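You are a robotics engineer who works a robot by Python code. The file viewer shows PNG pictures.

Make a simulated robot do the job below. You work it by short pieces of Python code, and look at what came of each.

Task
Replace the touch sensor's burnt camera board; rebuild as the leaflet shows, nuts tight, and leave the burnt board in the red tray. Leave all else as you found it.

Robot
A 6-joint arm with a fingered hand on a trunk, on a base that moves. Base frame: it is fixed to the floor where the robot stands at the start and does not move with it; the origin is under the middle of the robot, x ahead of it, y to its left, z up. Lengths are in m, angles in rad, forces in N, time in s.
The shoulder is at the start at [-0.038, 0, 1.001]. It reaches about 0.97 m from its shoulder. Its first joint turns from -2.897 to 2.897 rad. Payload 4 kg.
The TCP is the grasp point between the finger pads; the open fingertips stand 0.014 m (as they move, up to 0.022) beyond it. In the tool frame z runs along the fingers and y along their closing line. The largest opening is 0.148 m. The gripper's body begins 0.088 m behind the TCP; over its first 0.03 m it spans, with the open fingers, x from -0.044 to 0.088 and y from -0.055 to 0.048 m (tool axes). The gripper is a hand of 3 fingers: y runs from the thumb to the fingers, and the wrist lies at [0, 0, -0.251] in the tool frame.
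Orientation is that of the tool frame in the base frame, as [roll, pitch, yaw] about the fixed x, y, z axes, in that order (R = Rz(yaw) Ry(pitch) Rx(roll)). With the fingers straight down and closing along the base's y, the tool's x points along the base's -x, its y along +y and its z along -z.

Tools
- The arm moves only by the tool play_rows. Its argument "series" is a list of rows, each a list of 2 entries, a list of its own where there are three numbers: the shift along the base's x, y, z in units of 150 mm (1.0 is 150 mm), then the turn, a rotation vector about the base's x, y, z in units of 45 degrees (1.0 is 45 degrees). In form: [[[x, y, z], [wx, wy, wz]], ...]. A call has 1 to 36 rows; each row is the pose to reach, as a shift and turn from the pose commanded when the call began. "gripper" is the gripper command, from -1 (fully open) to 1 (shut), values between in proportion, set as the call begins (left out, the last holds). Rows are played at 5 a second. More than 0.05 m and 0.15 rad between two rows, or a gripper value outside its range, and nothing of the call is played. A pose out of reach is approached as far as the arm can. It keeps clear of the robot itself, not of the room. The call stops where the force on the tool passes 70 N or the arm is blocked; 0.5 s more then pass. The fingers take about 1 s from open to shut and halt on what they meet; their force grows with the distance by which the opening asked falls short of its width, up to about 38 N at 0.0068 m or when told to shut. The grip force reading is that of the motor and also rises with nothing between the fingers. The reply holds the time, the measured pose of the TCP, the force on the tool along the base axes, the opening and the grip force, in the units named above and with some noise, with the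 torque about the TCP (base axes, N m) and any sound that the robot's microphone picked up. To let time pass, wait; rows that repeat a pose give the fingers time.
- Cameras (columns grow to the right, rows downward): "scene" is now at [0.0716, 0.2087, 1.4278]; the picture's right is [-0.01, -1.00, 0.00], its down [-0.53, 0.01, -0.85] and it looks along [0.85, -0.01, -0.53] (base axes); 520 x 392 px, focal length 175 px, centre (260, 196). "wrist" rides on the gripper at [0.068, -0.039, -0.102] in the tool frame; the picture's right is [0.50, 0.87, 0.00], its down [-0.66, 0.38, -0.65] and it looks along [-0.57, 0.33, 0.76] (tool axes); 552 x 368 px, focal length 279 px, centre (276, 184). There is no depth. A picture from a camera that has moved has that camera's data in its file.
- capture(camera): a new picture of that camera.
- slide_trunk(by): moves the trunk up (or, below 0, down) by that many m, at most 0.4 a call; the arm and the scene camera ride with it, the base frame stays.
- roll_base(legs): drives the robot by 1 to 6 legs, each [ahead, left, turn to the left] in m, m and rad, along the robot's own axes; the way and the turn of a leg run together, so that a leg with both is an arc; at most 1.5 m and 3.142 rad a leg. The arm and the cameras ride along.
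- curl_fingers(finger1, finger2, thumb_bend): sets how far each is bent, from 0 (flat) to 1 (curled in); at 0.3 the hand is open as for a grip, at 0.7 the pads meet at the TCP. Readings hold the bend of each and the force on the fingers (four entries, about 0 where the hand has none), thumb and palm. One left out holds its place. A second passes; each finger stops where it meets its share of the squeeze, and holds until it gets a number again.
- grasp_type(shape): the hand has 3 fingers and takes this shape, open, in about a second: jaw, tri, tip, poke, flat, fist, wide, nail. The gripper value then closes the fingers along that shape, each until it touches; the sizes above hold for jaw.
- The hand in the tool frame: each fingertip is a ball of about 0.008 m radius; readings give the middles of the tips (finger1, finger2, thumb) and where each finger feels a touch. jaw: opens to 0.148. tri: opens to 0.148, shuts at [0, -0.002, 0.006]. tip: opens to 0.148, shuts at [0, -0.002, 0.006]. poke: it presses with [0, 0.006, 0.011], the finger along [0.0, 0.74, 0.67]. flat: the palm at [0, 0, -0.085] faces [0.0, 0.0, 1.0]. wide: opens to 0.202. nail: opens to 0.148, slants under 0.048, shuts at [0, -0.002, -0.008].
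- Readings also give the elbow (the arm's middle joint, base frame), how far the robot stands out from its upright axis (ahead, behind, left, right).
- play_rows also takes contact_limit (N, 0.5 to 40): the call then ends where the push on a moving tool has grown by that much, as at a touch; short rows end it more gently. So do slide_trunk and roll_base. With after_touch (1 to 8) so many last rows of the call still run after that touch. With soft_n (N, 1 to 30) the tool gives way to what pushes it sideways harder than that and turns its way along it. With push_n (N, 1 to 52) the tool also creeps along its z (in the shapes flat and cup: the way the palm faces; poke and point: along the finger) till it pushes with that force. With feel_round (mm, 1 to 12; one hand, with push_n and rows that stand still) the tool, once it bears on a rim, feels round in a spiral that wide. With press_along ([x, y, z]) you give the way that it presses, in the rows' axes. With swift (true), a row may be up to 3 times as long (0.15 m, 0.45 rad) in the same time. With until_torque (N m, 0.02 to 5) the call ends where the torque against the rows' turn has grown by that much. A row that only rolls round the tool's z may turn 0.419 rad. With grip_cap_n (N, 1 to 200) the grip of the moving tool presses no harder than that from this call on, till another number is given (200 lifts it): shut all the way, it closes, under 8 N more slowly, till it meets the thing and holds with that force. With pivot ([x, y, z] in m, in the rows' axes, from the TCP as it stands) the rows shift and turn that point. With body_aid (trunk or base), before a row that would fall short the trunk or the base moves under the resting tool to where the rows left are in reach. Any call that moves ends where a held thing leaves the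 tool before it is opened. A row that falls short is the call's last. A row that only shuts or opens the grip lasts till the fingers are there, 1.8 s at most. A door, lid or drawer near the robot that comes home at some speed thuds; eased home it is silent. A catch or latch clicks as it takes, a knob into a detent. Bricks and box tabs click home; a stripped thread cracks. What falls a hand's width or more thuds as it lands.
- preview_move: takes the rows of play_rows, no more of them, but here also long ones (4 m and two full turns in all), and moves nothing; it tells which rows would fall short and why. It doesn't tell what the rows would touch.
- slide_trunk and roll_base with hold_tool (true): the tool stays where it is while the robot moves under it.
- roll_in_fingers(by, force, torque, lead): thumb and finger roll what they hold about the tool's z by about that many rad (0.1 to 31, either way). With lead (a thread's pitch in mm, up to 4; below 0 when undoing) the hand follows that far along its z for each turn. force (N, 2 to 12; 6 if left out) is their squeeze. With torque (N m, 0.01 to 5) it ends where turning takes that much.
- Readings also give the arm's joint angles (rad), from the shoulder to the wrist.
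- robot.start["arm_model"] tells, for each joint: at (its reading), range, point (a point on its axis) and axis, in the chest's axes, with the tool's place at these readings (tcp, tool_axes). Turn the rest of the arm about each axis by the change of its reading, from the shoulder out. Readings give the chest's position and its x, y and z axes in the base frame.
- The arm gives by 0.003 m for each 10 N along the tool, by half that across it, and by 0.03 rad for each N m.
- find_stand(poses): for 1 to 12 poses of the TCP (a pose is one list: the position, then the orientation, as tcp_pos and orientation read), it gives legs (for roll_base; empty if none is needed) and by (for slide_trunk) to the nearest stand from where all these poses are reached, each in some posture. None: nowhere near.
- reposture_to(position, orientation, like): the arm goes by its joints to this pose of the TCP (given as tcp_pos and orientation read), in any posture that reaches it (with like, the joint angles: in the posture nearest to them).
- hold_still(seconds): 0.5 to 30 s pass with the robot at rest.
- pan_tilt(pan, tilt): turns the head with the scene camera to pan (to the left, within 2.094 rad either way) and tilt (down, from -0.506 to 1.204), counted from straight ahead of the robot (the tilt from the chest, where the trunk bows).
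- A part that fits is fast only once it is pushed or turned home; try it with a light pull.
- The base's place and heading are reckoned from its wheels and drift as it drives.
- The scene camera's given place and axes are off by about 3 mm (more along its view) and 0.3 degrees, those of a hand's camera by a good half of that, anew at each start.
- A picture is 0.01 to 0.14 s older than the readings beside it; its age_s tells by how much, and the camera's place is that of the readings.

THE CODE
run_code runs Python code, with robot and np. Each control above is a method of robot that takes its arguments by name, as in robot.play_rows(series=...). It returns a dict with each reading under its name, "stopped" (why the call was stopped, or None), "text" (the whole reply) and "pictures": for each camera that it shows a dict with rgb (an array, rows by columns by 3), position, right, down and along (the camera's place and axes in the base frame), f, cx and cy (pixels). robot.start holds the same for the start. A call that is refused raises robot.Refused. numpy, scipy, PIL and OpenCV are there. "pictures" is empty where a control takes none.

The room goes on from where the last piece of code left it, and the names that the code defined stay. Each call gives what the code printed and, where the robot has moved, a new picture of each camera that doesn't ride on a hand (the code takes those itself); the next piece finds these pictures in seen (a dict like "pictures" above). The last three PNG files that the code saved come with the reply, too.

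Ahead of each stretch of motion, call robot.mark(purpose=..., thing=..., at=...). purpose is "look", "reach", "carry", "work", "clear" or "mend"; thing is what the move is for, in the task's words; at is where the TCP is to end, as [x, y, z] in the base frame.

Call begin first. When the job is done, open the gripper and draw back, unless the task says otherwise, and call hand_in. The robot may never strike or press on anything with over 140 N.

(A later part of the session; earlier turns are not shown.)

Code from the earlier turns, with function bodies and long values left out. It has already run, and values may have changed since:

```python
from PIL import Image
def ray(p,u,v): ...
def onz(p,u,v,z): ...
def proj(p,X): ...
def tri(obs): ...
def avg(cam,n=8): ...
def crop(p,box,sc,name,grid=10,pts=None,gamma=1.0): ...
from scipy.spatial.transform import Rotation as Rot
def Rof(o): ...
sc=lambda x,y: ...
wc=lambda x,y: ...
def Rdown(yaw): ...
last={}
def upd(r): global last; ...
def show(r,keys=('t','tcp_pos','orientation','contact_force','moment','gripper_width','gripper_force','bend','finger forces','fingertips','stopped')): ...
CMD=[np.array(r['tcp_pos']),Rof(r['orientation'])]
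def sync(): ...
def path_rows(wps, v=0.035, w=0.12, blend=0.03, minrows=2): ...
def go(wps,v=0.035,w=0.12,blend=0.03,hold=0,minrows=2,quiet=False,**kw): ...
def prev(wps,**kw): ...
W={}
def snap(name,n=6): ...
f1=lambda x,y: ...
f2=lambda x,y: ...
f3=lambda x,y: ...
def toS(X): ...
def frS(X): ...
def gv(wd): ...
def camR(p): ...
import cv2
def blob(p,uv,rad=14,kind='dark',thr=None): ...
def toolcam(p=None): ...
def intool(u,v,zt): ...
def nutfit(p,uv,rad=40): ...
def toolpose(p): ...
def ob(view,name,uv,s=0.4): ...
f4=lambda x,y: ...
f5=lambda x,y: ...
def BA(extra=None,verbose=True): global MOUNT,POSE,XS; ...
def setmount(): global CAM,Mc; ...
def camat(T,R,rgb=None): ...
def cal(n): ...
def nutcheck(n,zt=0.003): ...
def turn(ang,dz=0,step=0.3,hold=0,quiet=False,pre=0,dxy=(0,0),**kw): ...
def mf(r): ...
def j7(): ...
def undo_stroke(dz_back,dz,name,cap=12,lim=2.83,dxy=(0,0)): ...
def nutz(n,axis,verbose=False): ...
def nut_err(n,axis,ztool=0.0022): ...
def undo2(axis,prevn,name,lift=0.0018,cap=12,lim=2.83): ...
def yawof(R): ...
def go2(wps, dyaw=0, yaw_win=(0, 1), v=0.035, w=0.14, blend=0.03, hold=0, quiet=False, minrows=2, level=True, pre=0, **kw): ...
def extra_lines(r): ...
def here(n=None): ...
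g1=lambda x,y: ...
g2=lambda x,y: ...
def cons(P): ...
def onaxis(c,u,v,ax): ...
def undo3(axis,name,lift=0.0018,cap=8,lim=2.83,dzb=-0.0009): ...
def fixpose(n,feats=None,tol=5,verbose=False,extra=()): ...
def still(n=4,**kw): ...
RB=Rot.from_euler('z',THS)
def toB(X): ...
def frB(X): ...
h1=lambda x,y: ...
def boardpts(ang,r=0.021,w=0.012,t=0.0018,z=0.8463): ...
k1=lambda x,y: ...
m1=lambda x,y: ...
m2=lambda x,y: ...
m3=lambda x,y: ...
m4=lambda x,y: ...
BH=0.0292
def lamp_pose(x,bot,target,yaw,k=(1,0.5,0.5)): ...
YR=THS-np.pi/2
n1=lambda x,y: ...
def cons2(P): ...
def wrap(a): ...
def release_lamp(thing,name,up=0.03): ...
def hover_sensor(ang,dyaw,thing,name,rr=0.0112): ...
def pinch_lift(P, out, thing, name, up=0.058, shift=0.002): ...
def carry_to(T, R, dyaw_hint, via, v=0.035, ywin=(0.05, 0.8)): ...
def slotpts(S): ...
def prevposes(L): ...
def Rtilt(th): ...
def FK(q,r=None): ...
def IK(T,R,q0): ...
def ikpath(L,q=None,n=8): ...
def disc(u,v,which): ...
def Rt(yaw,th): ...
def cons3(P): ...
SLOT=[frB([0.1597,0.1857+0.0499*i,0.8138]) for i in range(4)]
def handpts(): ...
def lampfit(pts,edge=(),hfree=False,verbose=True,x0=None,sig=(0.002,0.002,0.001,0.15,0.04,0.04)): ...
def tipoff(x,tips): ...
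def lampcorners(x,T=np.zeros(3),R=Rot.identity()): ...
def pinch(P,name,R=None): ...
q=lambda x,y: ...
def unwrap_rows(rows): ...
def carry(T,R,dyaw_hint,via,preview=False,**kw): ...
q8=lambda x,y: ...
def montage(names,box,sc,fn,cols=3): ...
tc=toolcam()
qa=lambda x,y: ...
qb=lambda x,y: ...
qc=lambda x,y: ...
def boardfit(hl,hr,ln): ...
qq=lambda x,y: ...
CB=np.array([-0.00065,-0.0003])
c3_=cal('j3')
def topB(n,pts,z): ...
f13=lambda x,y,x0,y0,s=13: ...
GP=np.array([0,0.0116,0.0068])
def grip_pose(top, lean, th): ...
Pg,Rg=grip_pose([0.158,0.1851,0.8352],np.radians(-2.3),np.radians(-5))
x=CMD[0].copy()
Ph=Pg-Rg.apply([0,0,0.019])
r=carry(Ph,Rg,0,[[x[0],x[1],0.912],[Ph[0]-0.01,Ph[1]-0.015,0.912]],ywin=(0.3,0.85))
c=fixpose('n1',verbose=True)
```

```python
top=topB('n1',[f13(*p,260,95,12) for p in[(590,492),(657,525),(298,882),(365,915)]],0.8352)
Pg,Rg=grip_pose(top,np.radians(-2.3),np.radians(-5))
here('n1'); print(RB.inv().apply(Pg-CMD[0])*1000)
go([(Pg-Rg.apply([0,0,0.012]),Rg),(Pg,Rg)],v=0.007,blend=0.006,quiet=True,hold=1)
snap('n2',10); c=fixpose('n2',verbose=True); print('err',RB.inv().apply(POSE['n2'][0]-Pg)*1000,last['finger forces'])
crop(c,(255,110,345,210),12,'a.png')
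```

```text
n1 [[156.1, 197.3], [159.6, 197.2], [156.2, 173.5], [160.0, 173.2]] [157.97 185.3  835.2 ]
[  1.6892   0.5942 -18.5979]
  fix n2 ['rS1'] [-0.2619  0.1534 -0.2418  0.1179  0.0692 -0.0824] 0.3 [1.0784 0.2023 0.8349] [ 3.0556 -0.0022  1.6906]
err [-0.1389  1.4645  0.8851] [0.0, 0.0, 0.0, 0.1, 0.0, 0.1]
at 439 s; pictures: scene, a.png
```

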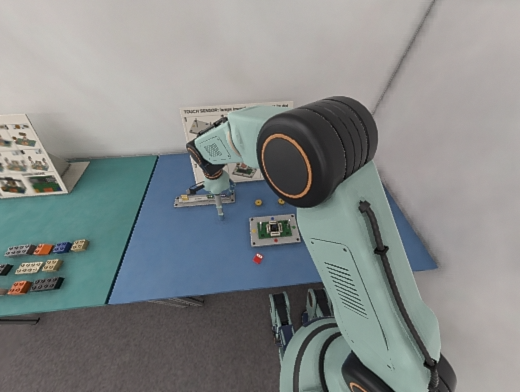

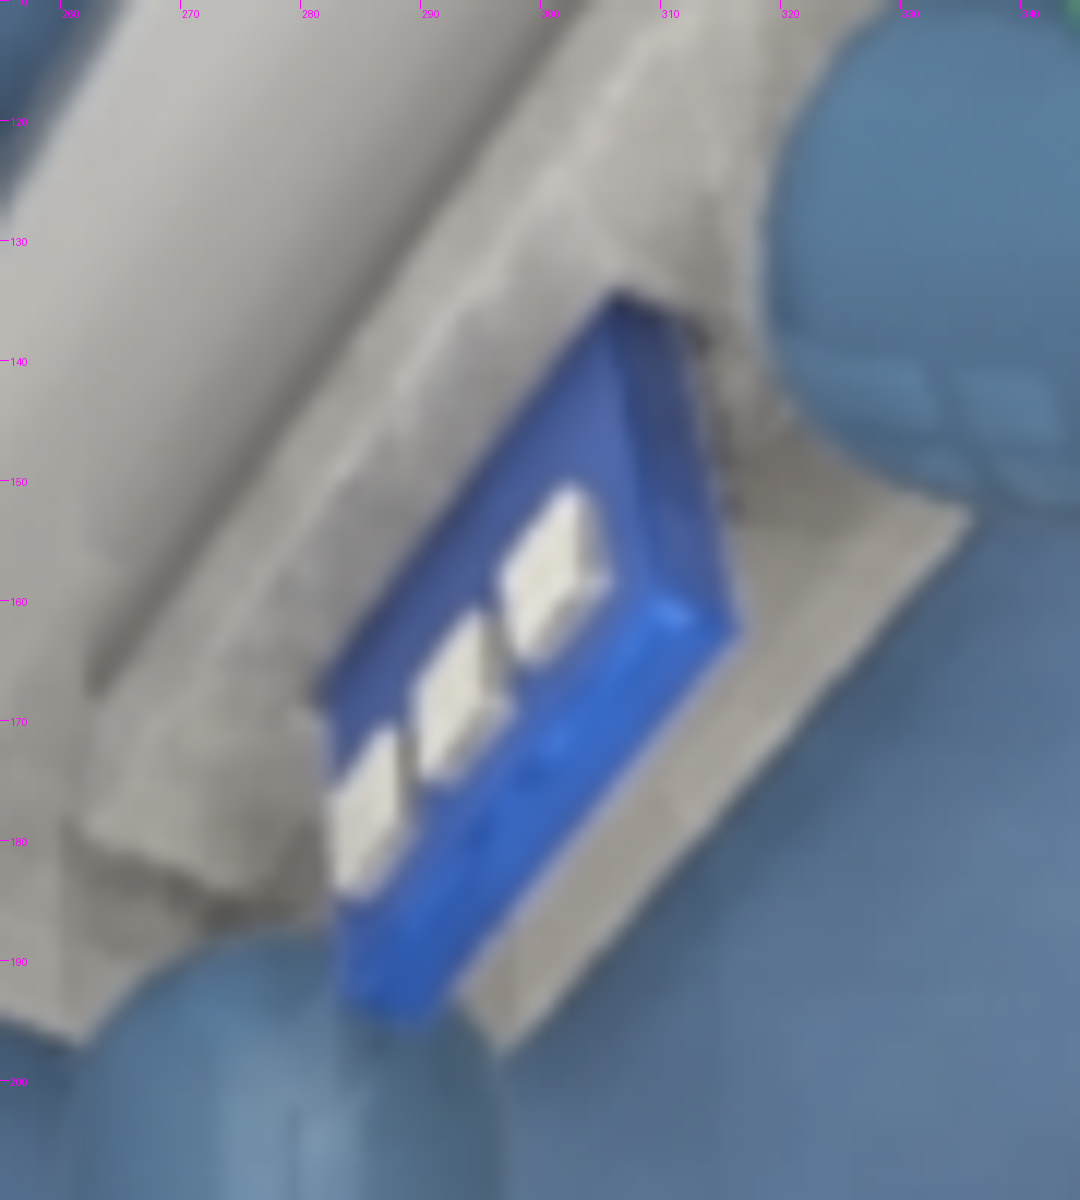

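```python
def gripinfo(x):
    g=x[:3]+Rot.from_rotvec(x[3:6]).apply([0,0,1])*(0.007-x[2]); print('mid-plane at tip height',(g*1000).round(2),'ends y',[round(1000*(g+Rot.from_rotvec(x[3:6]).apply([s*0.012,0,0]))[1],2) for s in(1,-1)]); return g
zt=POSE['n2'][1].inv().apply(frB(top)-POSE['n2'][0]); print(zt*1000)
xo,bo=lampfit({(1,-1,1):q(660,597),(1,1,1):q(742,635),(-1,-1,1):q(338,1000),(-1,1,1):q(420,1035)},x0=[0,0.0116,zt[2],0.045,0,0,BH],sig=(0.002,0.002,0.0004,0.01,0.01,0.04))
g=gripinfo(xo)
```

```text
[-1.5224 11.9848  0.6825]
top [-1.3658 12.131   0.4976] rot deg [ 2.5223 -0.2812 -0.3238] h 0.0292 bottom [-1.5127 10.8463 29.6689] res 1.1
mid-plane at tip height [-1.4  11.84  6.99] ends y [np.float64(11.78), np.float64(11.91)]
at 439 s; pictures: none, as the robot has not moved
```

```python
here('n2')
go([(CMD[0]+CMD[1].apply([-0.0013,0.0001,0.0004]),None)],v=0.002,quiet=True,hold=1)
snap('n3o',10); fixpose('n3o',verbose=True); print('moved',POSE['n2'][1].inv().apply(POSE['n3o'][0]-POSE['n2'][0])*1000)
def close2(name,cap=6):
    r0=robot.curl_fingers(finger1=0.655,finger2=0.655)
    r=upd(robot.hold_still(seconds=0.7))
    print('touch',r0['finger forces'][:2],'held',r['finger forces'],r['fingertips'][:2],mf(r),extra_lines(r))
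    snap(name,10); return fixpose(name,verbose=True)
crop(cal('n3o'),(255,110,345,210),12,'b.png')
```

```text
fix n3o ['rS1'] [ 0.0139  0.2795 -0.1995  0.1274 -0.0002  0.0087] 0.2 [1.0789 0.1994 0.834 ] [ 3.0561 -0.0033  1.692 ]
moved [-2.9681  0.0078  0.807 ]
at 440 s; pictures: scene, b.png
```

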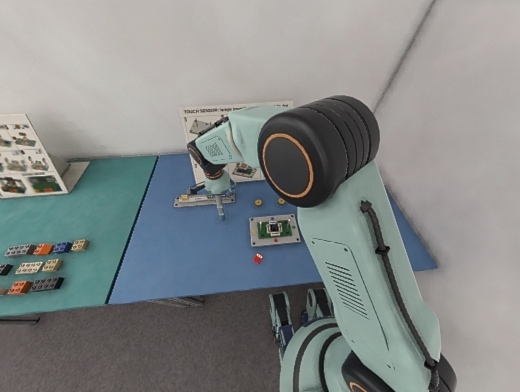

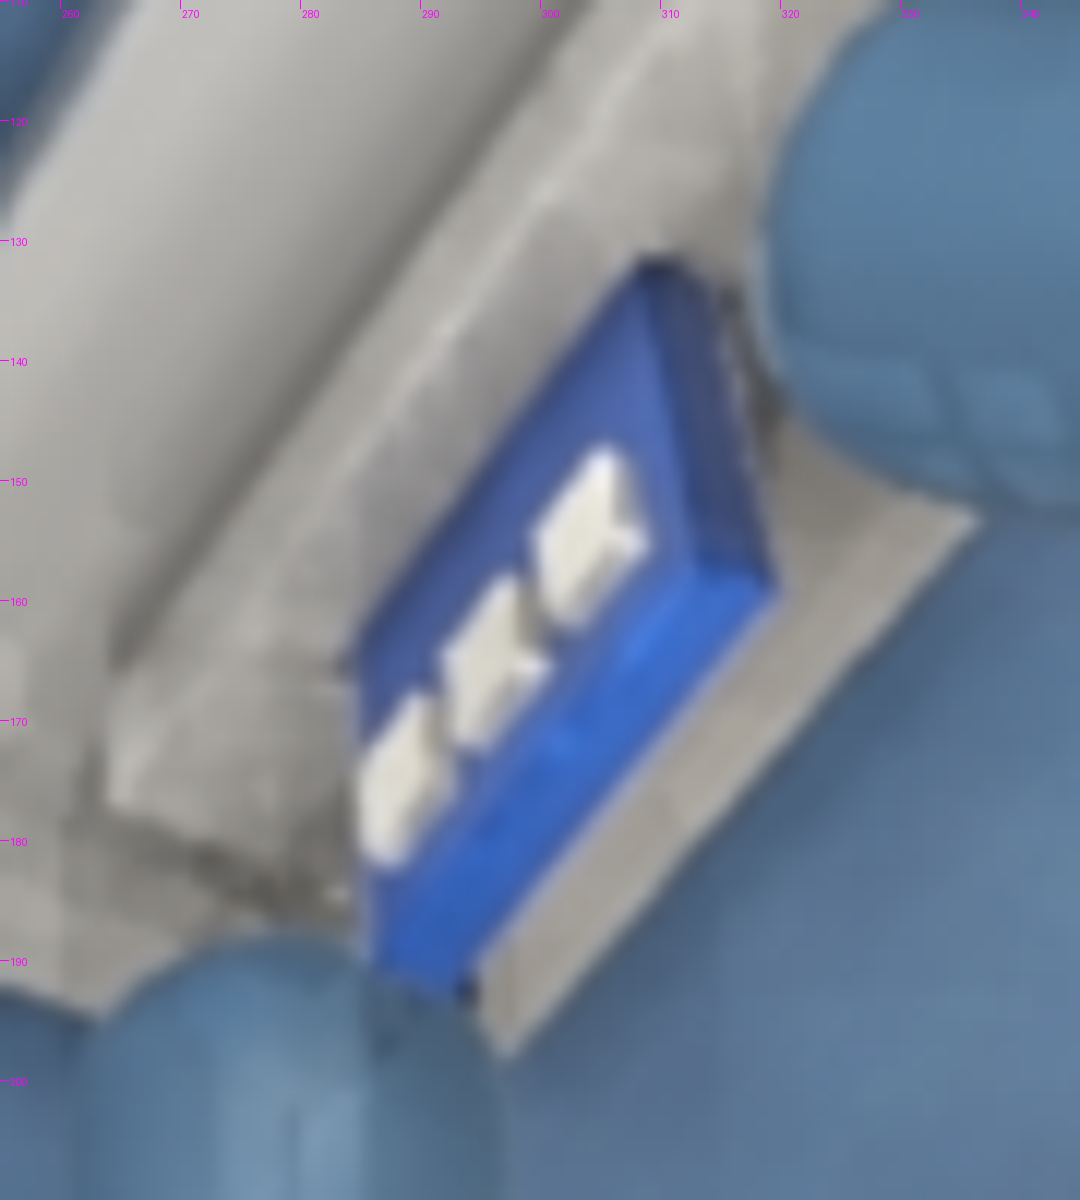

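```python
def jrec(): return np.array(last['joint angles'])
print(jrec())
here('n3o')
go([(CMD[0]+CMD[1].apply([0.0004,0.0001,0.0]),None)],v=0.002,quiet=True,hold=1)
snap('n4o',10); fixpose('n4o',verbose=True); print('moved',POSE['n3o'][1].inv().apply(POSE['n4o'][0]-POSE['n3o'][0])*1000); print(jrec())
crop(cal('n4o'),(255,110,345,210),12,'b.png')
```

```text
[-0.602  0.543  0.     1.506 -0.206  0.866  0.717]
  fix n4o ['rS1'] [ 0.0893 -0.3036  0.2714 -0.1582 -0.026   0.0248] 0.3 [1.0792 0.2008 0.8346] [ 3.0557 -0.0021  1.6917]
moved [ 1.3743  0.5081 -0.5151]
[-0.602  0.545  0.     1.503 -0.206  0.867  0.717]
at 440 s; pictures: scene, b.png
```

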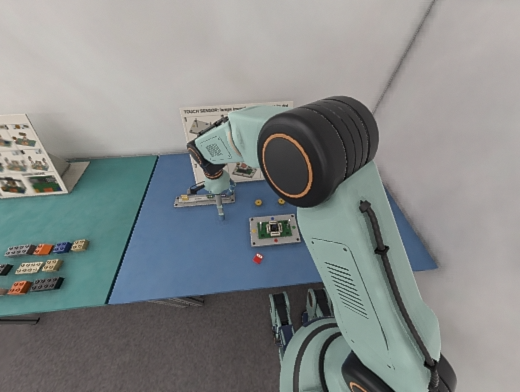

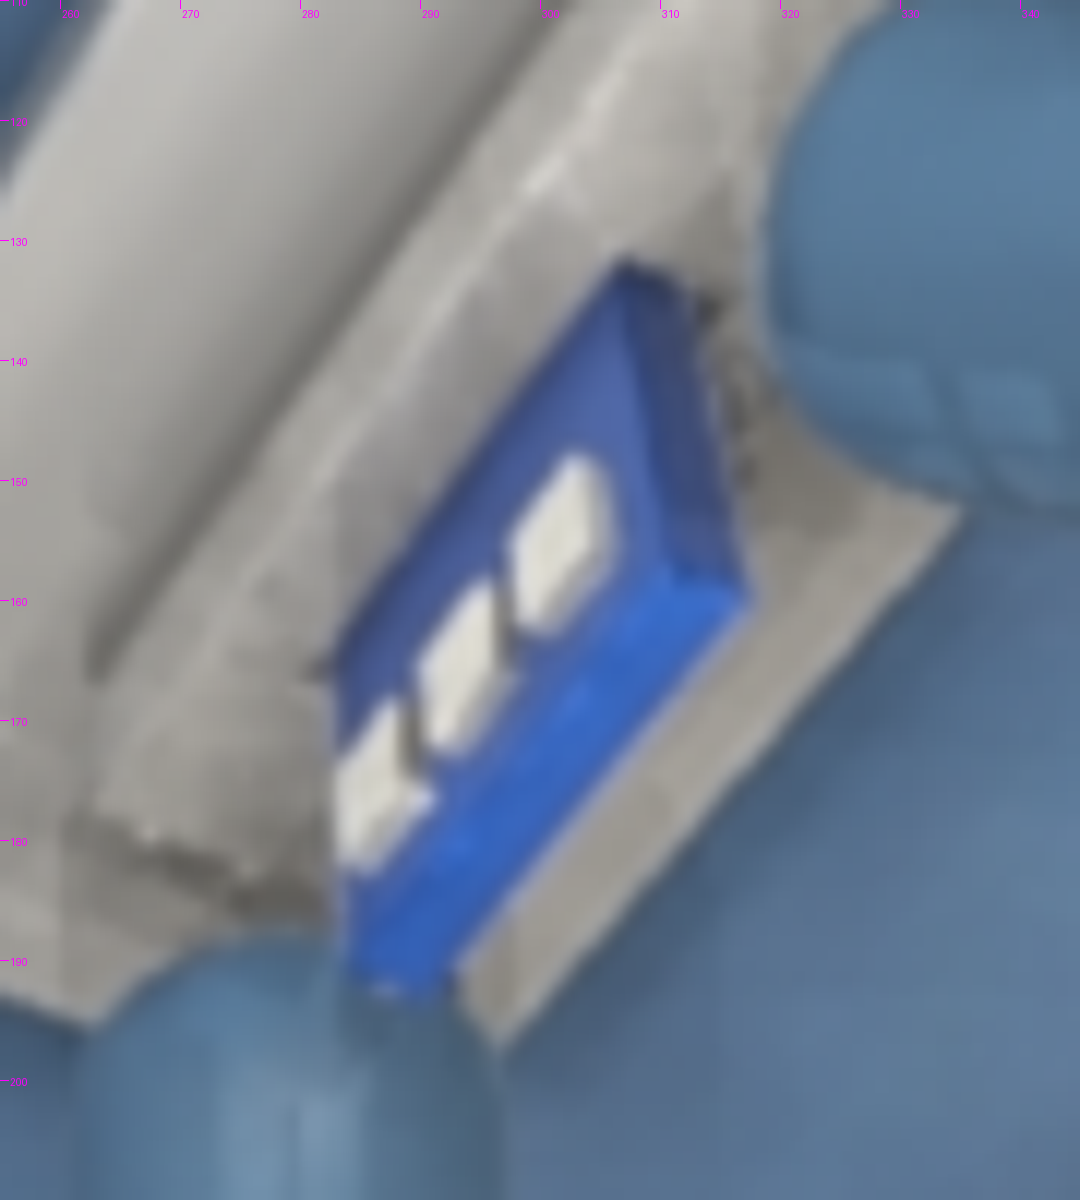

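```python
zt=POSE['n4o'][1].inv().apply(frB(top)-POSE['n4o'][0]); print(zt*1000)
xo,bo=lampfit({(1,-1,1):q(670,568),(1,1,1):q(750,603),(-1,-1,1):q(345,975),(-1,1,1):q(428,1005)},x0=[0,0.0116,zt[2],0.045,0,0,BH],sig=(0.002,0.002,0.0004,0.01,0.01,0.04))
g=gripinfo(xo)
```

```text
[ 0.059  11.4706  0.3912]
top [ 0.145  11.5163  0.329 ] rot deg [ 2.5655 -0.1165 -0.476 ] h 0.0292 bottom [ 0.0802 10.2095 29.4996] res 0.9
mid-plane at tip height [ 0.13 11.22  6.99] ends y [np.float64(11.12), np.float64(11.32)]
at 440 s; pictures: none, as the robot has not moved
```

```python
def shiftpx(na,nb,box):
    a=cv2.cvtColor(W[na]['rgb'],cv2.COLOR_RGB2GRAY).astype(np.float32); b=cv2.cvtColor(W[nb]['rgb'],cv2.COLOR_RGB2GRAY).astype(np.float32)
    x0,y0,x1,y1=box; Z=8; m=6
    t=cv2.resize(W[na]['rgb'][y0:y1,x0:x1],None,fx=Z,fy=Z,interpolation=cv2.INTER_CUBIC); s=cv2.resize(W[nb]['rgb'][y0-m:y1+m,x0-m:x1+m],None,fx=Z,fy=Z,interpolation=cv2.INTER_CUBIC)
    res=cv2.matchTemplate(s,t,cv2.TM_CCOEFF_NORMED); _,mx,_,loc=cv2.minMaxLoc(res); return np.array(loc)/Z-m,mx
here('n4o')
go([(CMD[0]+CMD[1].apply([0.0,-0.0005,0.0]),None)],v=0.002,quiet=True,hold=1)
snap('n5o',10); fixpose('n5o',verbose=True); print('moved',POSE['n4o'][1].inv().apply(POSE['n5o'][0]-POSE['n4o'][0])*1000)
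d,mx=shiftpx('n4o','n5o',(284,150,312,184)); u0=proj(tc,g); print(d,mx,intool(*(u0+d),0.007)*1000)
```

```text
fix n5o ['rS1'] [ 0.0396 -0.376   0.2976 -0.1814 -0.0141  0.0077] 0.3 [1.0791 0.2007 0.8347] [ 3.0556 -0.0021  1.6916]
moved [-0.1155 -0.052  -0.1321]
[ 0.125 -0.25 ] 0.986065685749054 [ 0.2887 11.1894  7.    ]
at 441 s; pictures: scene
```

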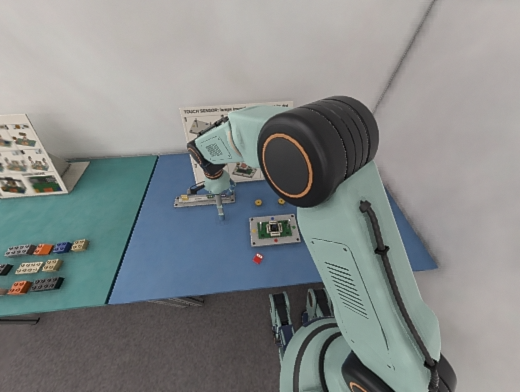

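```python
here('n5o')
go([(CMD[0]+CMD[1].apply([0.0,-0.0004,0.0]),None)],v=0.002,quiet=True,hold=1)
snap('n6o',10); fixpose('n6o',verbose=True); print('moved',POSE['n4o'][1].inv().apply(POSE['n6o'][0]-POSE['n4o'][0])*1000)
d,mx=shiftpx('n4o','n6o',(284,150,312,184)); u0=proj(tc,g); gg=intool(*(u0+d),0.007); print(d,mx,gg*1000)
if abs(gg[0])<0.0009 and 0.0115<gg[1]<0.0126:
    c=close2('n7'); crop(c,(255,110,345,210),12,'a.png')
```

```text
fix n6o ['rS1'] [-0.1367 -0.1535  0.0513 -0.0543  0.0328 -0.0464] 0.1 [1.0783 0.2003 0.8344] [ 3.0554 -0.0029  1.6917]
moved [-0.4146 -0.8842  0.1569]
[1.875 0.5  ] 0.9764369130134583 [ 0.3297 12.2031  7.    ]
touch [2.3, 2.4] held [4.3, 4.4, 0.0, 0.0, 0.1, 0.0] [[0.0187, 0.0107, 0.0067], [-0.0171, 0.0105, 0.0067]] [ 0.07 -0.09  0.16] ['touch: [[0.013, 0.0104, 0.0066], [-0.0107, 0.01, 0.0069], -]']
  fix n7 ['rS1'] [-0.1407 -0.1434  0.042  -0.0489  0.0341 -0.0473] 0.1 [1.0783 0.2002 0.8345] [ 3.0554 -0.0029  1.6917]
at 444 s; pictures: scene, a.png
```

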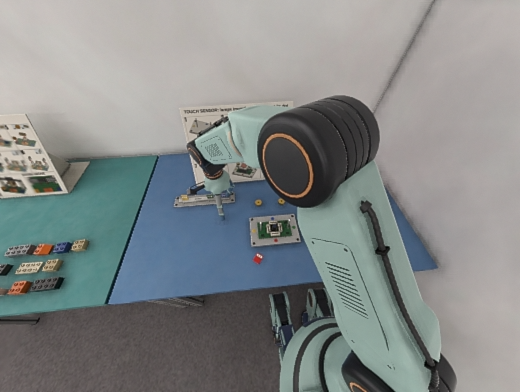

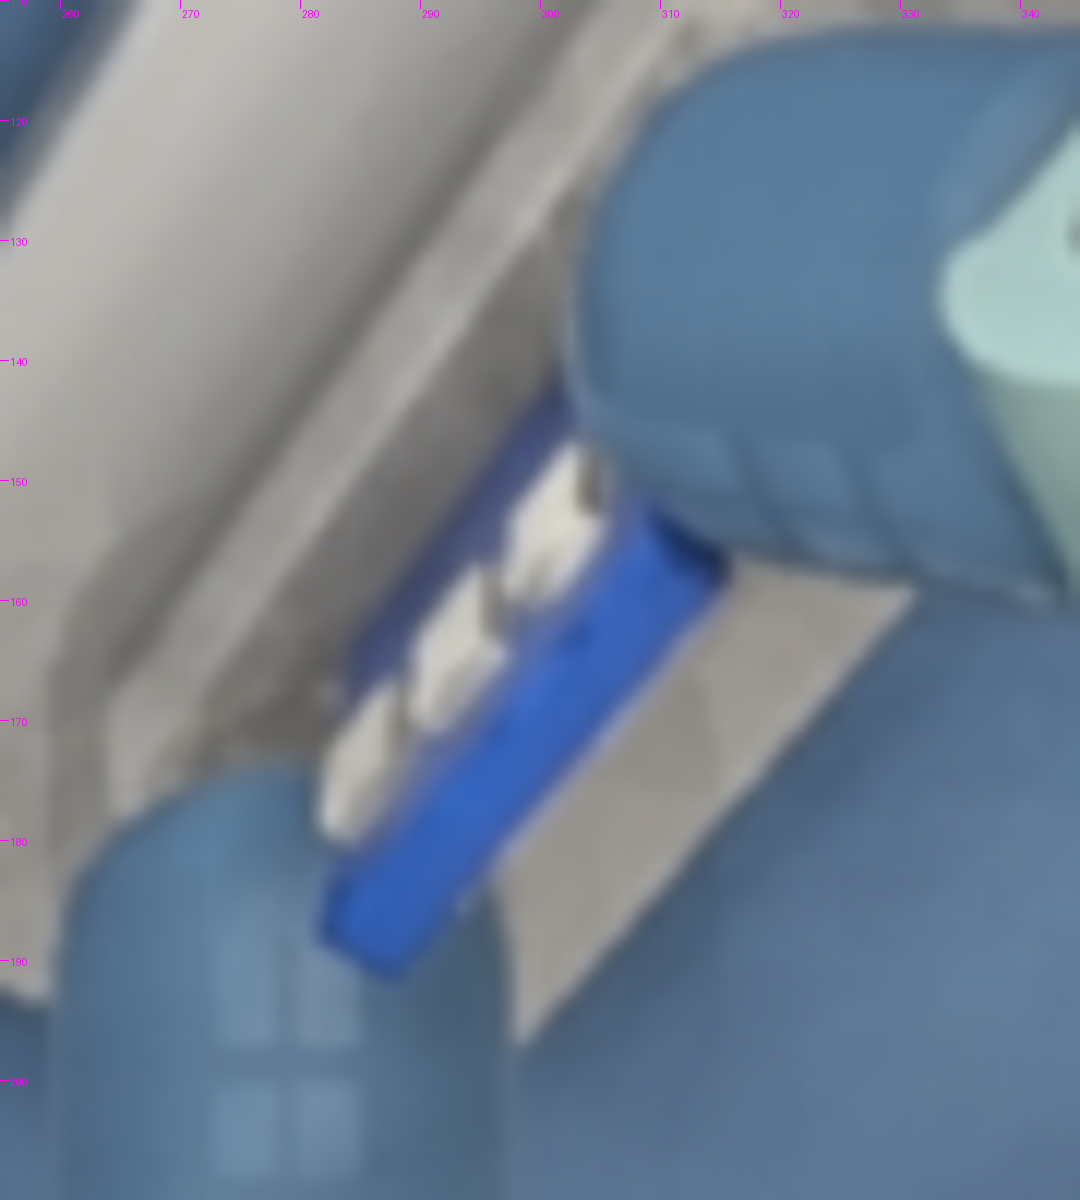

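```python
xb,bb=lampfit({(1,-1,1):q(645,520),(1,1,1):q(728,575),(-1,-1,1):q(315,940),(-1,1,1):q(395,985)},x0=[0,0.010,0.0001,-0.05,0,0,BH],sig=(0.002,0.002,0.0004,0.02,0.02,0.04))
g=gripinfo(xb)
```

```text
top [1.198  9.498  0.0239] rot deg [-3.2347 -0.8093  0.342 ] h 0.0292 bottom [ 0.7809 11.1444 29.1744] res 1.3
mid-plane at tip height [1.1  9.89 6.99] ends y [np.float64(9.97), np.float64(9.81)]
at 444 s; pictures: none, as the robot has not moved
```

```python
here('n7')
robot.mark(purpose='carry',thing='blue lamp board',at=list(frB([0.0100,0,0.846])))
up=-CMD[1].apply(Rot.from_rotvec(xb[3:6]).apply([0,0,1]))
r=go([(CMD[0]+up*0.018,None)],v=0.005)
snap('n8',12); c=fixpose('n8',verbose=True); crop(c,(255,110,345,210),12,'a.png')
print(shiftpx('n7','n8',(284,150,308,186)))
```

```text
t: 444.9 | tcp_pos: [1.0768, 0.1996, 0.8512] | orientation: [3.057, -0.003, 1.691] | contact_force: [0.0, -0.6, 0.3] | moment: [-0.01, -0.04, 0.02] | gripper_width: 0.0881 | gripper_force: 3.8 | bend: [0.62, 0.63, 0.3] | finger forces: [4.3, 4.3, 0.1, 0.0, 0.0, 0.0] | fingertips: [[0.0185, 0.0113, 0.0086], [-0.0171, 0.0105, 0.0067], [0.0002, -0.0905, 0.0029]] | stopped: None
  fix n8 ['rS1'] [ 0.1909  0.3044 -0.1129  0.153  -0.071   0.0713] 0.3 [1.0759 0.1996 0.8515] [ 3.0558 -0.003   1.6916]
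(array([ 0.5  , -0.875]), 0.8148790597915649)
at 445 s; pictures: scene, a.png
```

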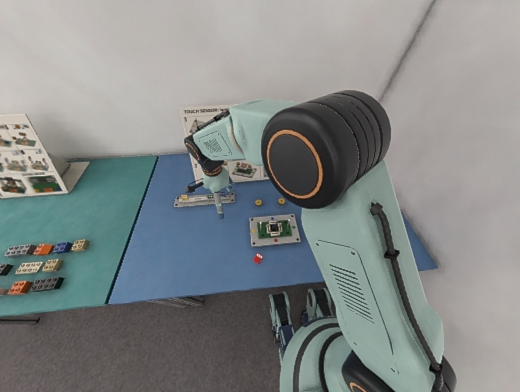

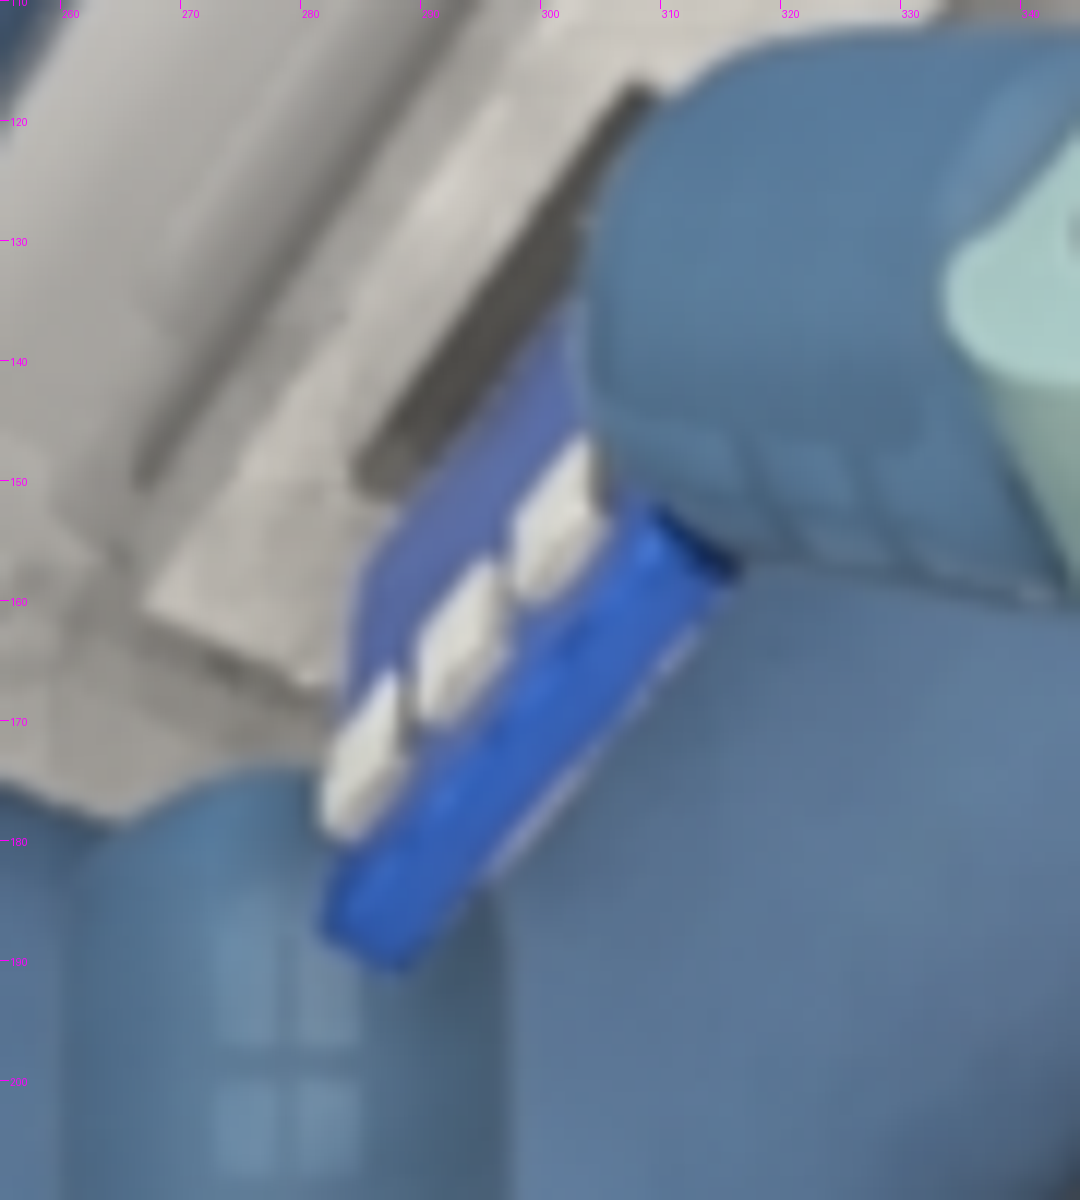

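```python
xb,bb=lampfit({(1,-1,1):q(652,512),(1,1,1):q(738,572),(-1,-1,1):q(320,928),(-1,1,1):q(400,978),(-1,-1,0):q(362,565)},edge=[(((-1,-1,0),(1,-1,0)),q(555,325))],x0=[0.001,0.0095,0.0001,-0.05,0,0,BH],sig=(0.002,0.002,0.0004,0.1,0.03,0.04))
g=gripinfo(xb)
def sock(ang,z=0.825,cb=None): 
    cb=CB if cb is None else cb; return frB([cb[0]+0.02093*np.cos(ang),cb[1]+0.02093*np.sin(ang),z])
def sockpts(ang): return [sock(ang)+RB.apply(Rot.from_euler('z',ang).apply([a*0.00228,b*0.0123,0])) for a in(-1,1) for b in(-1,1)]
here('n8'); x=CMD[0].copy()
T,R=lamp_pose(xb,bb,sock(0,0.829),YR,k=(1,1,1)); print(T,R.as_euler('xyz'))
r=carry(T,R,0,[[x[0],x[1],0.915],[T[0]+0.01,T[1]+0.02,0.922],[T[0],T[1],0.9]],v=0.03,ywin=(0.15,0.7))
snap('n9',12); c=fixpose('n9',verbose=True); Tn,Rn=POSE['n9']
print('bottom-slot',RB.inv().apply(Tn+Rn.apply(bb)-sock(0))*1000)
crop(c,(255,110,345,210),12,'a.png',pts=sockpts(0)+lampcorners(xb,Tn,Rn))
```

```text
top [1.5961 9.5399 0.086 ] rot deg [-6.7633 -0.9055  1.0751] h 0.0292 bottom [ 1.1035 12.9738 29.0766] res 1.2
mid-plane at tip height [ 1.48 10.35  6.95] ends y [np.float64(10.59), np.float64(10.12)]
[ 0.9659 -0.0008  0.8594] [-3.0237 -0.0169  1.7035]
t: 448.0 | tcp_pos: [0.9656, 0.0011, 0.8594] | orientation: [-3.022, -0.014, 1.698] | contact_force: [0.9, -0.8, 0.6] | moment: [0.01, 0.0, -0.02] | gripper_width: 0.0881 | gripper_force: 3.8 | bend: [0.62, 0.63, 0.3] | finger forces: [4.3, 4.3, 0.0, 0.0, 0.0, 0.1] | fingertips: [[0.0185, 0.0113, 0.0086], [-0.0171, 0.0105, 0.0067], [0.0002, -0.0905, 0.0029]] | stopped: None
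  j7 0.326 ['touch: [[0.013, 0.0109, 0.0079], [-0.0107, 0.0102, 0.0072], -]']
  fix n9 ['sFR', 'sBL', 'red'] [ 0.1361 -1.0832  0.3071 -0.2798 -0.0099 -0.2214] 0.4 [ 0.9652 -0.0002  0.8594] [-3.0228 -0.0132  1.6994]
bottom-slot [-0.5754  0.5403  3.9612]
at 448 s; pictures: scene, a.png
```

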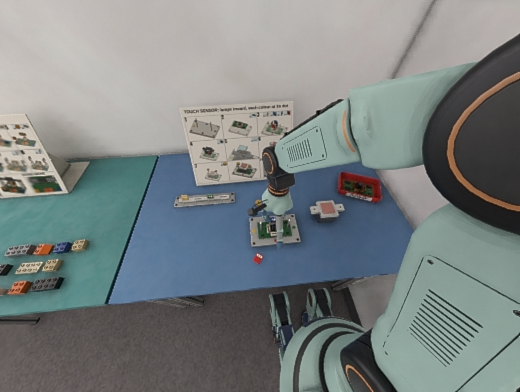

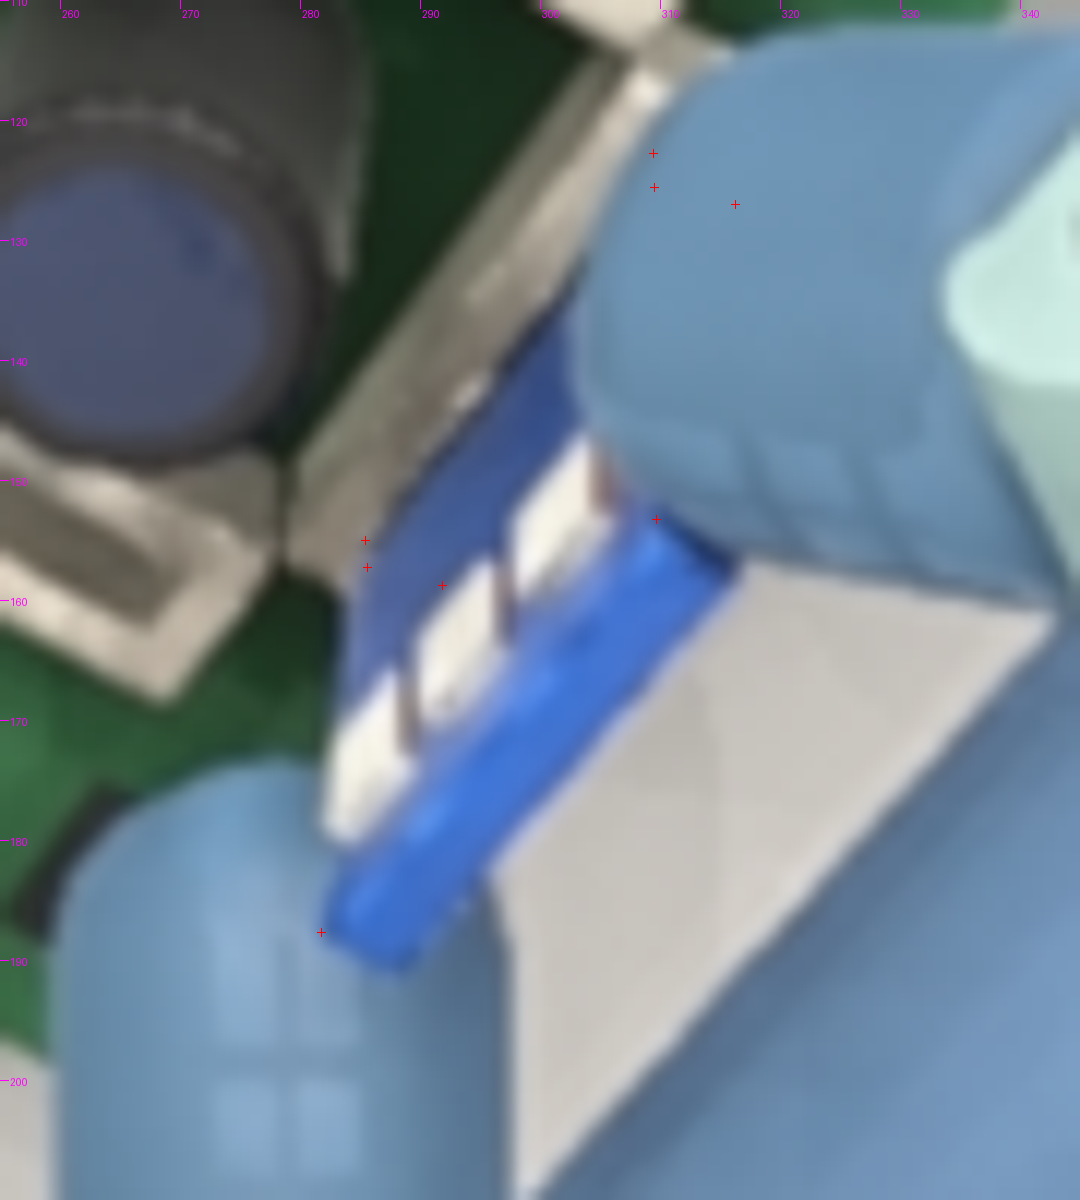

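```python
c9=cal('m9')
for nm,a,b,z in[('outer corner',(597,1032),(165,707),0.825),('junction',(682,912),(282,567),0.825),('slot corner',(578,973),(148,630),0.825),('junction2',(962,515),(640,55),0.825)]:
    print(nm,(toB(onz(c,*q(*b),z))-toB(onz(c9,*qq(*a),z)))*1000, toB(onz(c9,*qq(*a),z))*1000)
l9=blob(c9,qq(596,747),rad=16,kind='blue')[0]; l1=blob(c,(265.5,135),rad=18,kind='blue')[0]
print(l9,l1,(toB(onz(c,*l1,0.8403))-toB(onz(c9,*l9,0.8403)))*1000)
crop(c,(235,95,325,185),12,'a.png',pts=sum([sockpts(a*np.pi/2) for a in range(4)],[]))
```

```text
outer corner [-0.2516  0.1682  0.    ] [ 14.9724 -27.0045 825.    ]
junction [ 0.4105 -0.1435  0.    ] [ 14.9518 -16.0892 825.    ]
slot corner [0.1344 0.2184 0.    ] [ 11.5145 -23.4887 825.    ]
junction2 [-0.0291  0.2377  0.    ] [ 14.8319  15.2887 825.    ]
[279.5315 134.4843] [265.0802 135.1998] [-0.1081  0.1762  0.    ]
at 448 s; pictures: a.png
```

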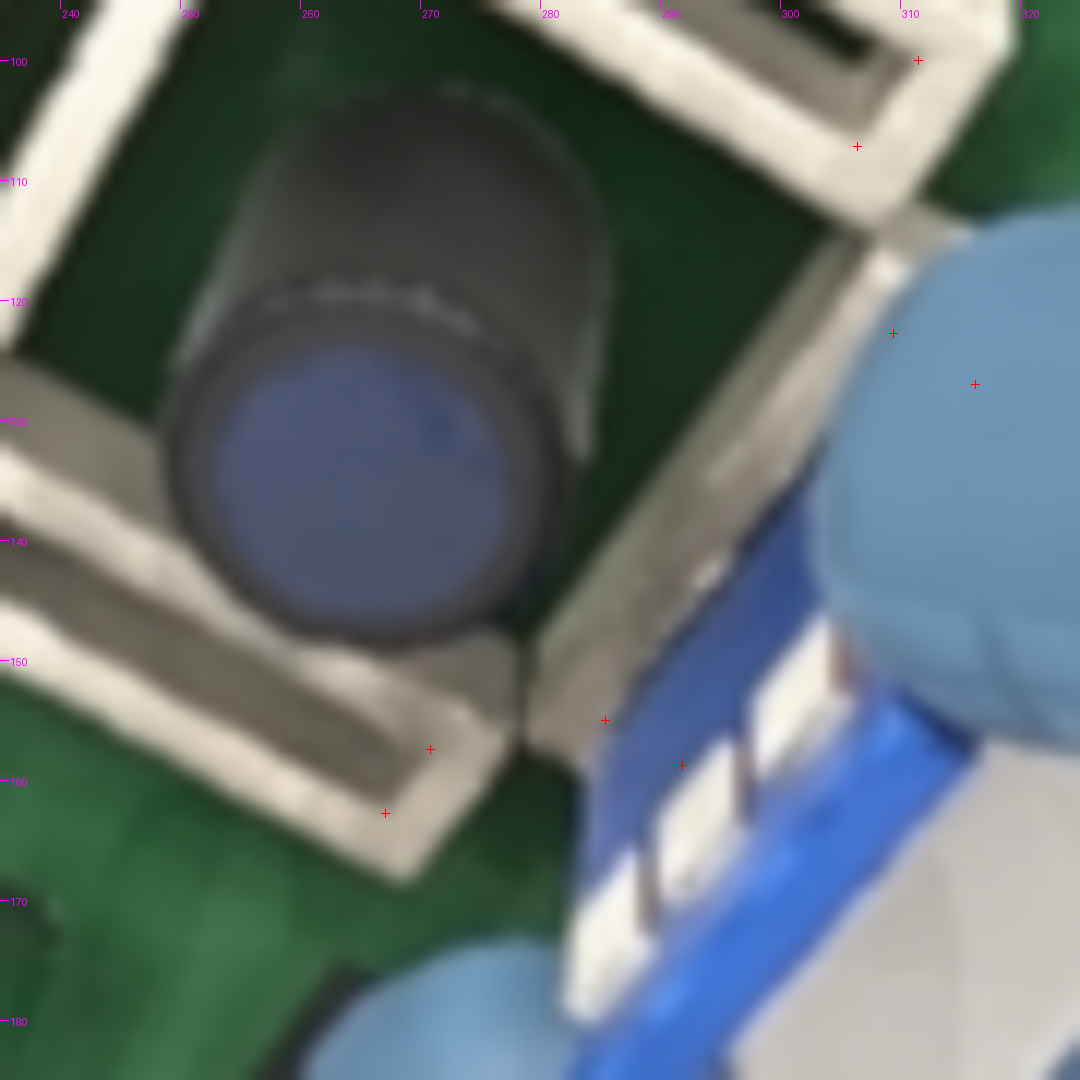

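```python
def footerr(n,bot,ang,off=(0,0,0)):
    Tn,Rn=POSE[n]; e=RB.inv().apply(Tn+Rn.apply(bot)-sock(ang))-np.array(off); print(n,'foot-slot',(e*1000).round(2)); return e
here('n9'); e=footerr('n9',bb,0,(0,0.00015,0))
r=go([(CMD[0]-RB.apply([e[0],e[1],e[2]-0.001]),None)],v=0.002,hold=1)
snap('n10',12); c=fixpose('n10',verbose=True); e=footerr('n10',bb,0,(0,0.00015,0)); Tn,Rn=POSE['n10']
l1=blob(c,proj(c,frB([*CB,0.8403])),rad=18,kind='blue')[0]; print('lens check',(toB(onz(c,*l1,0.8403))-toB(onz(c9,*l9,0.8403)))*1000)
crop(c,(245,100,335,190),12,'a.png',pts=sum([sockpts(a*np.pi/2) for a in range(4)],[])+lampcorners(xb,Tn,Rn))
```

```text
n9 foot-slot [-0.58  0.39  3.96]
t: 449.0 | tcp_pos: [0.9656, -0.0008, 0.8555] | orientation: [-3.024, -0.014, 1.698] | contact_force: [-0.7, -0.3, -1.0] | moment: [-0.02, 0.01, -0.03] | gripper_width: 0.0881 | gripper_force: 3.7 | bend: [0.62, 0.63, 0.3] | finger forces: [4.3, 4.3, 0.1, 0.1, 0.0, 0.0] | fingertips: [[0.0185, 0.0113, 0.0086], [-0.0171, 0.0105, 0.0067], [0.0002, -0.0905, 0.0029]] | stopped: None
  fix n10 ['sFR', 'sBL', 'red'] [ 0.6309  0.603   0.448   0.3389 -0.2385 -0.1018] 0.4 [ 0.9663 -0.0002  0.8564] [-3.0246 -0.0141  1.6991]
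n10 foot-slot [0.52 0.25 1.03]
lens check [-0.1721  0.1092  0.    ]
at 449 s; pictures: scene, a.png
```

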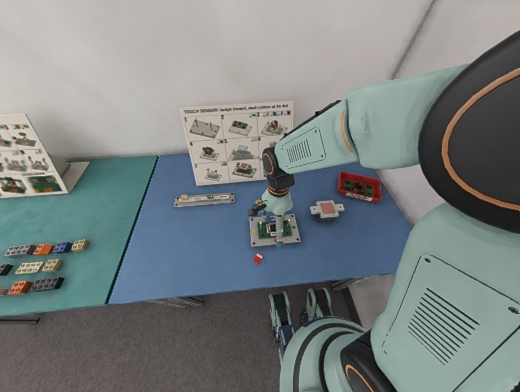

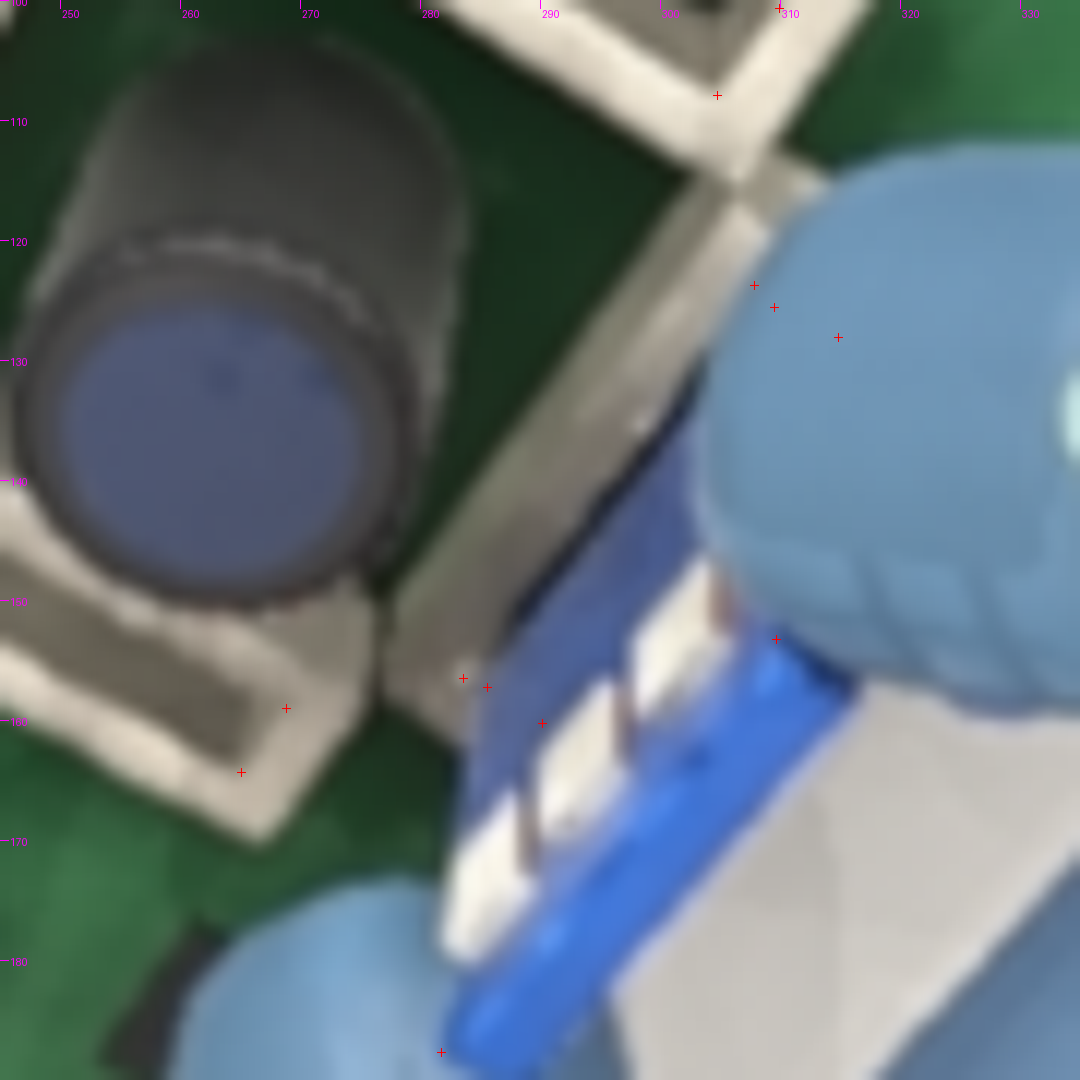

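```python
here('n10')
P=CMD[0]+RB.apply([-0.00035,-0.00025,0])
r=go([(P+[0,0,-0.0003],None),(P+[0,0,-0.0045],None)],v=0.0012,blend=0.001,contact_limit=1.5)
snap('n11',12); c=fixpose('n11',verbose=True); e=footerr('n11',bb,0,(0,0.00015,0)); Tn,Rn=POSE['n11']
print(shiftpx('n10','n11',(284,150,308,186)))
crop(c,(245,100,335,200),12,'a.png',pts=sum([sockpts(a*np.pi/2) for a in range(4)],[])+lampcorners(xb,Tn,Rn))
```

```text
t: 450.2 | tcp_pos: [0.9661, -0.0009, 0.8508] | orientation: [-3.024, -0.014, 1.698] | contact_force: [-0.7, 0.5, 1.3] | moment: [0.03, 0.01, 0.0] | gripper_width: 0.0881 | gripper_force: 4.4 | bend: [0.62, 0.63, 0.3] | finger forces: [4.6, 4.2, 0.0, 0.0, 0.0, 0.0] | fingertips: [[0.0185, 0.0113, 0.0086], [-0.0171, 0.0105, 0.0067], [0.0002, -0.0905, 0.0029]] | stopped: None
  fix n11 ['sFR', 'sBL', 'red'] [ 0.5271 -0.2306  0.3118 -0.1021 -0.1148  0.1632] 0.4 [ 0.9664 -0.001   0.8519] [-3.0249 -0.0146  1.6992]
n11 foot-slot [ 0.55 -0.53 -3.48]
(array([0.125, 0.125]), 0.9818415641784668)
at 450 s; pictures: scene, a.png
```

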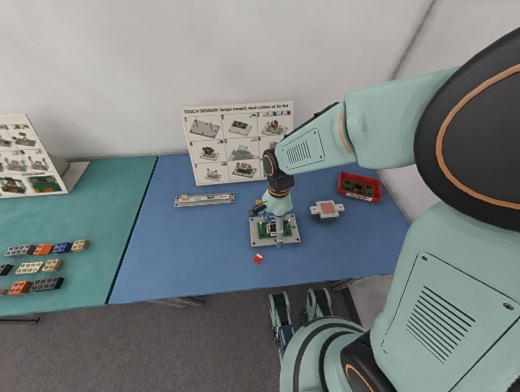

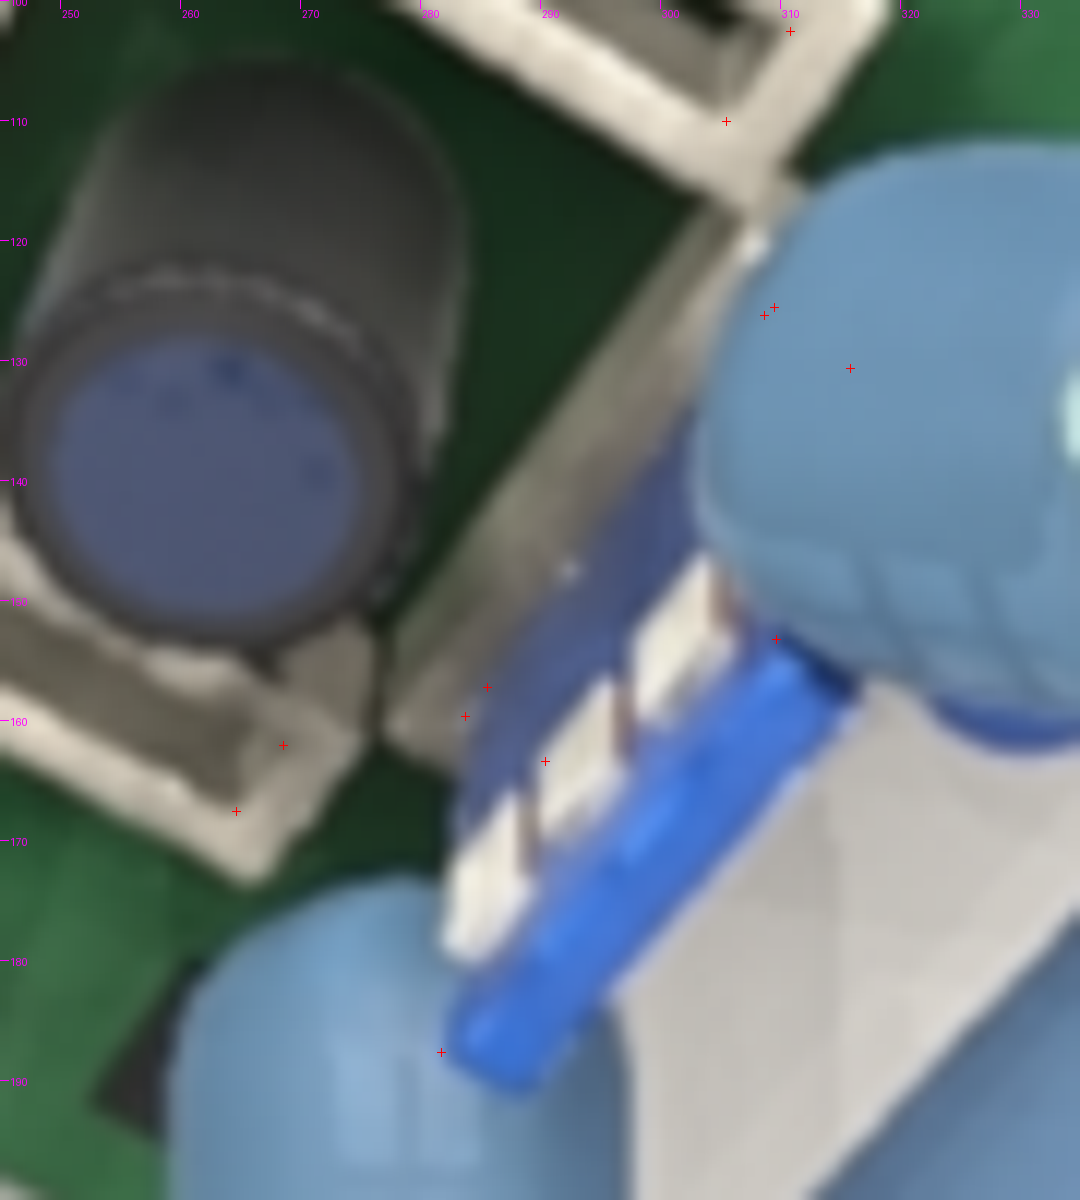

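```python
here('n11')
robot.mark(purpose='work',thing='blue lamp board',at=list(CMD[0]+[0,0,-0.005]))
P=CMD[0]+RB.apply([-0.0003,0.0003,-0.0062])
r=go([(P,None)],v=0.0015,contact_limit=2)
snap('n12',12); c=fixpose('n12',verbose=True); e=footerr('n12',bb,0,(0,0.00015,0)); Tn,Rn=POSE['n12']
print(shiftpx('n11','n12',(284,150,308,186)),extra_lines(r))
crop(c,(245,100,335,200),12,'a.png',pts=sum([sockpts(a*np.pi/2) for a in range(4)],[])+lampcorners(xb,Tn,Rn))
```

```text
t: 451.6 | tcp_pos: [0.9666, 0.0006, 0.8469] | orientation: [-3.024, -0.014, 1.698] | contact_force: [1.0, 0.1, 0.7] | moment: [0.0, -0.04, 0.0] | gripper_width: 0.0881 | gripper_force: 4.3 | bend: [0.62, 0.63, 0.3] | finger forces: [4.4, 4.5, 0.0, 0.0, 0.0, 0.1] | fingertips: [[0.0185, 0.0113, 0.0086], [-0.0171, 0.0105, 0.0067], [0.0002, -0.0905, 0.0029]] | stopped: None
  fix n12 ['sFR', 'sBL', 'red'] [-0.2716 -0.3209  0.1131 -0.2803  0.147   0.0001] 0.3 [ 0.9656 -0.      0.8468] [-3.0241 -0.0144  1.6991]
n12 foot-slot [-0.13  0.56 -8.59]
(array([0.  , 0.25]), 0.9608303308486938) ['touch: [[0.0128, 0.0111, 0.0069], [-0.011, 0.01, 0.0071], -]']
at 452 s; pictures: scene, a.png
```

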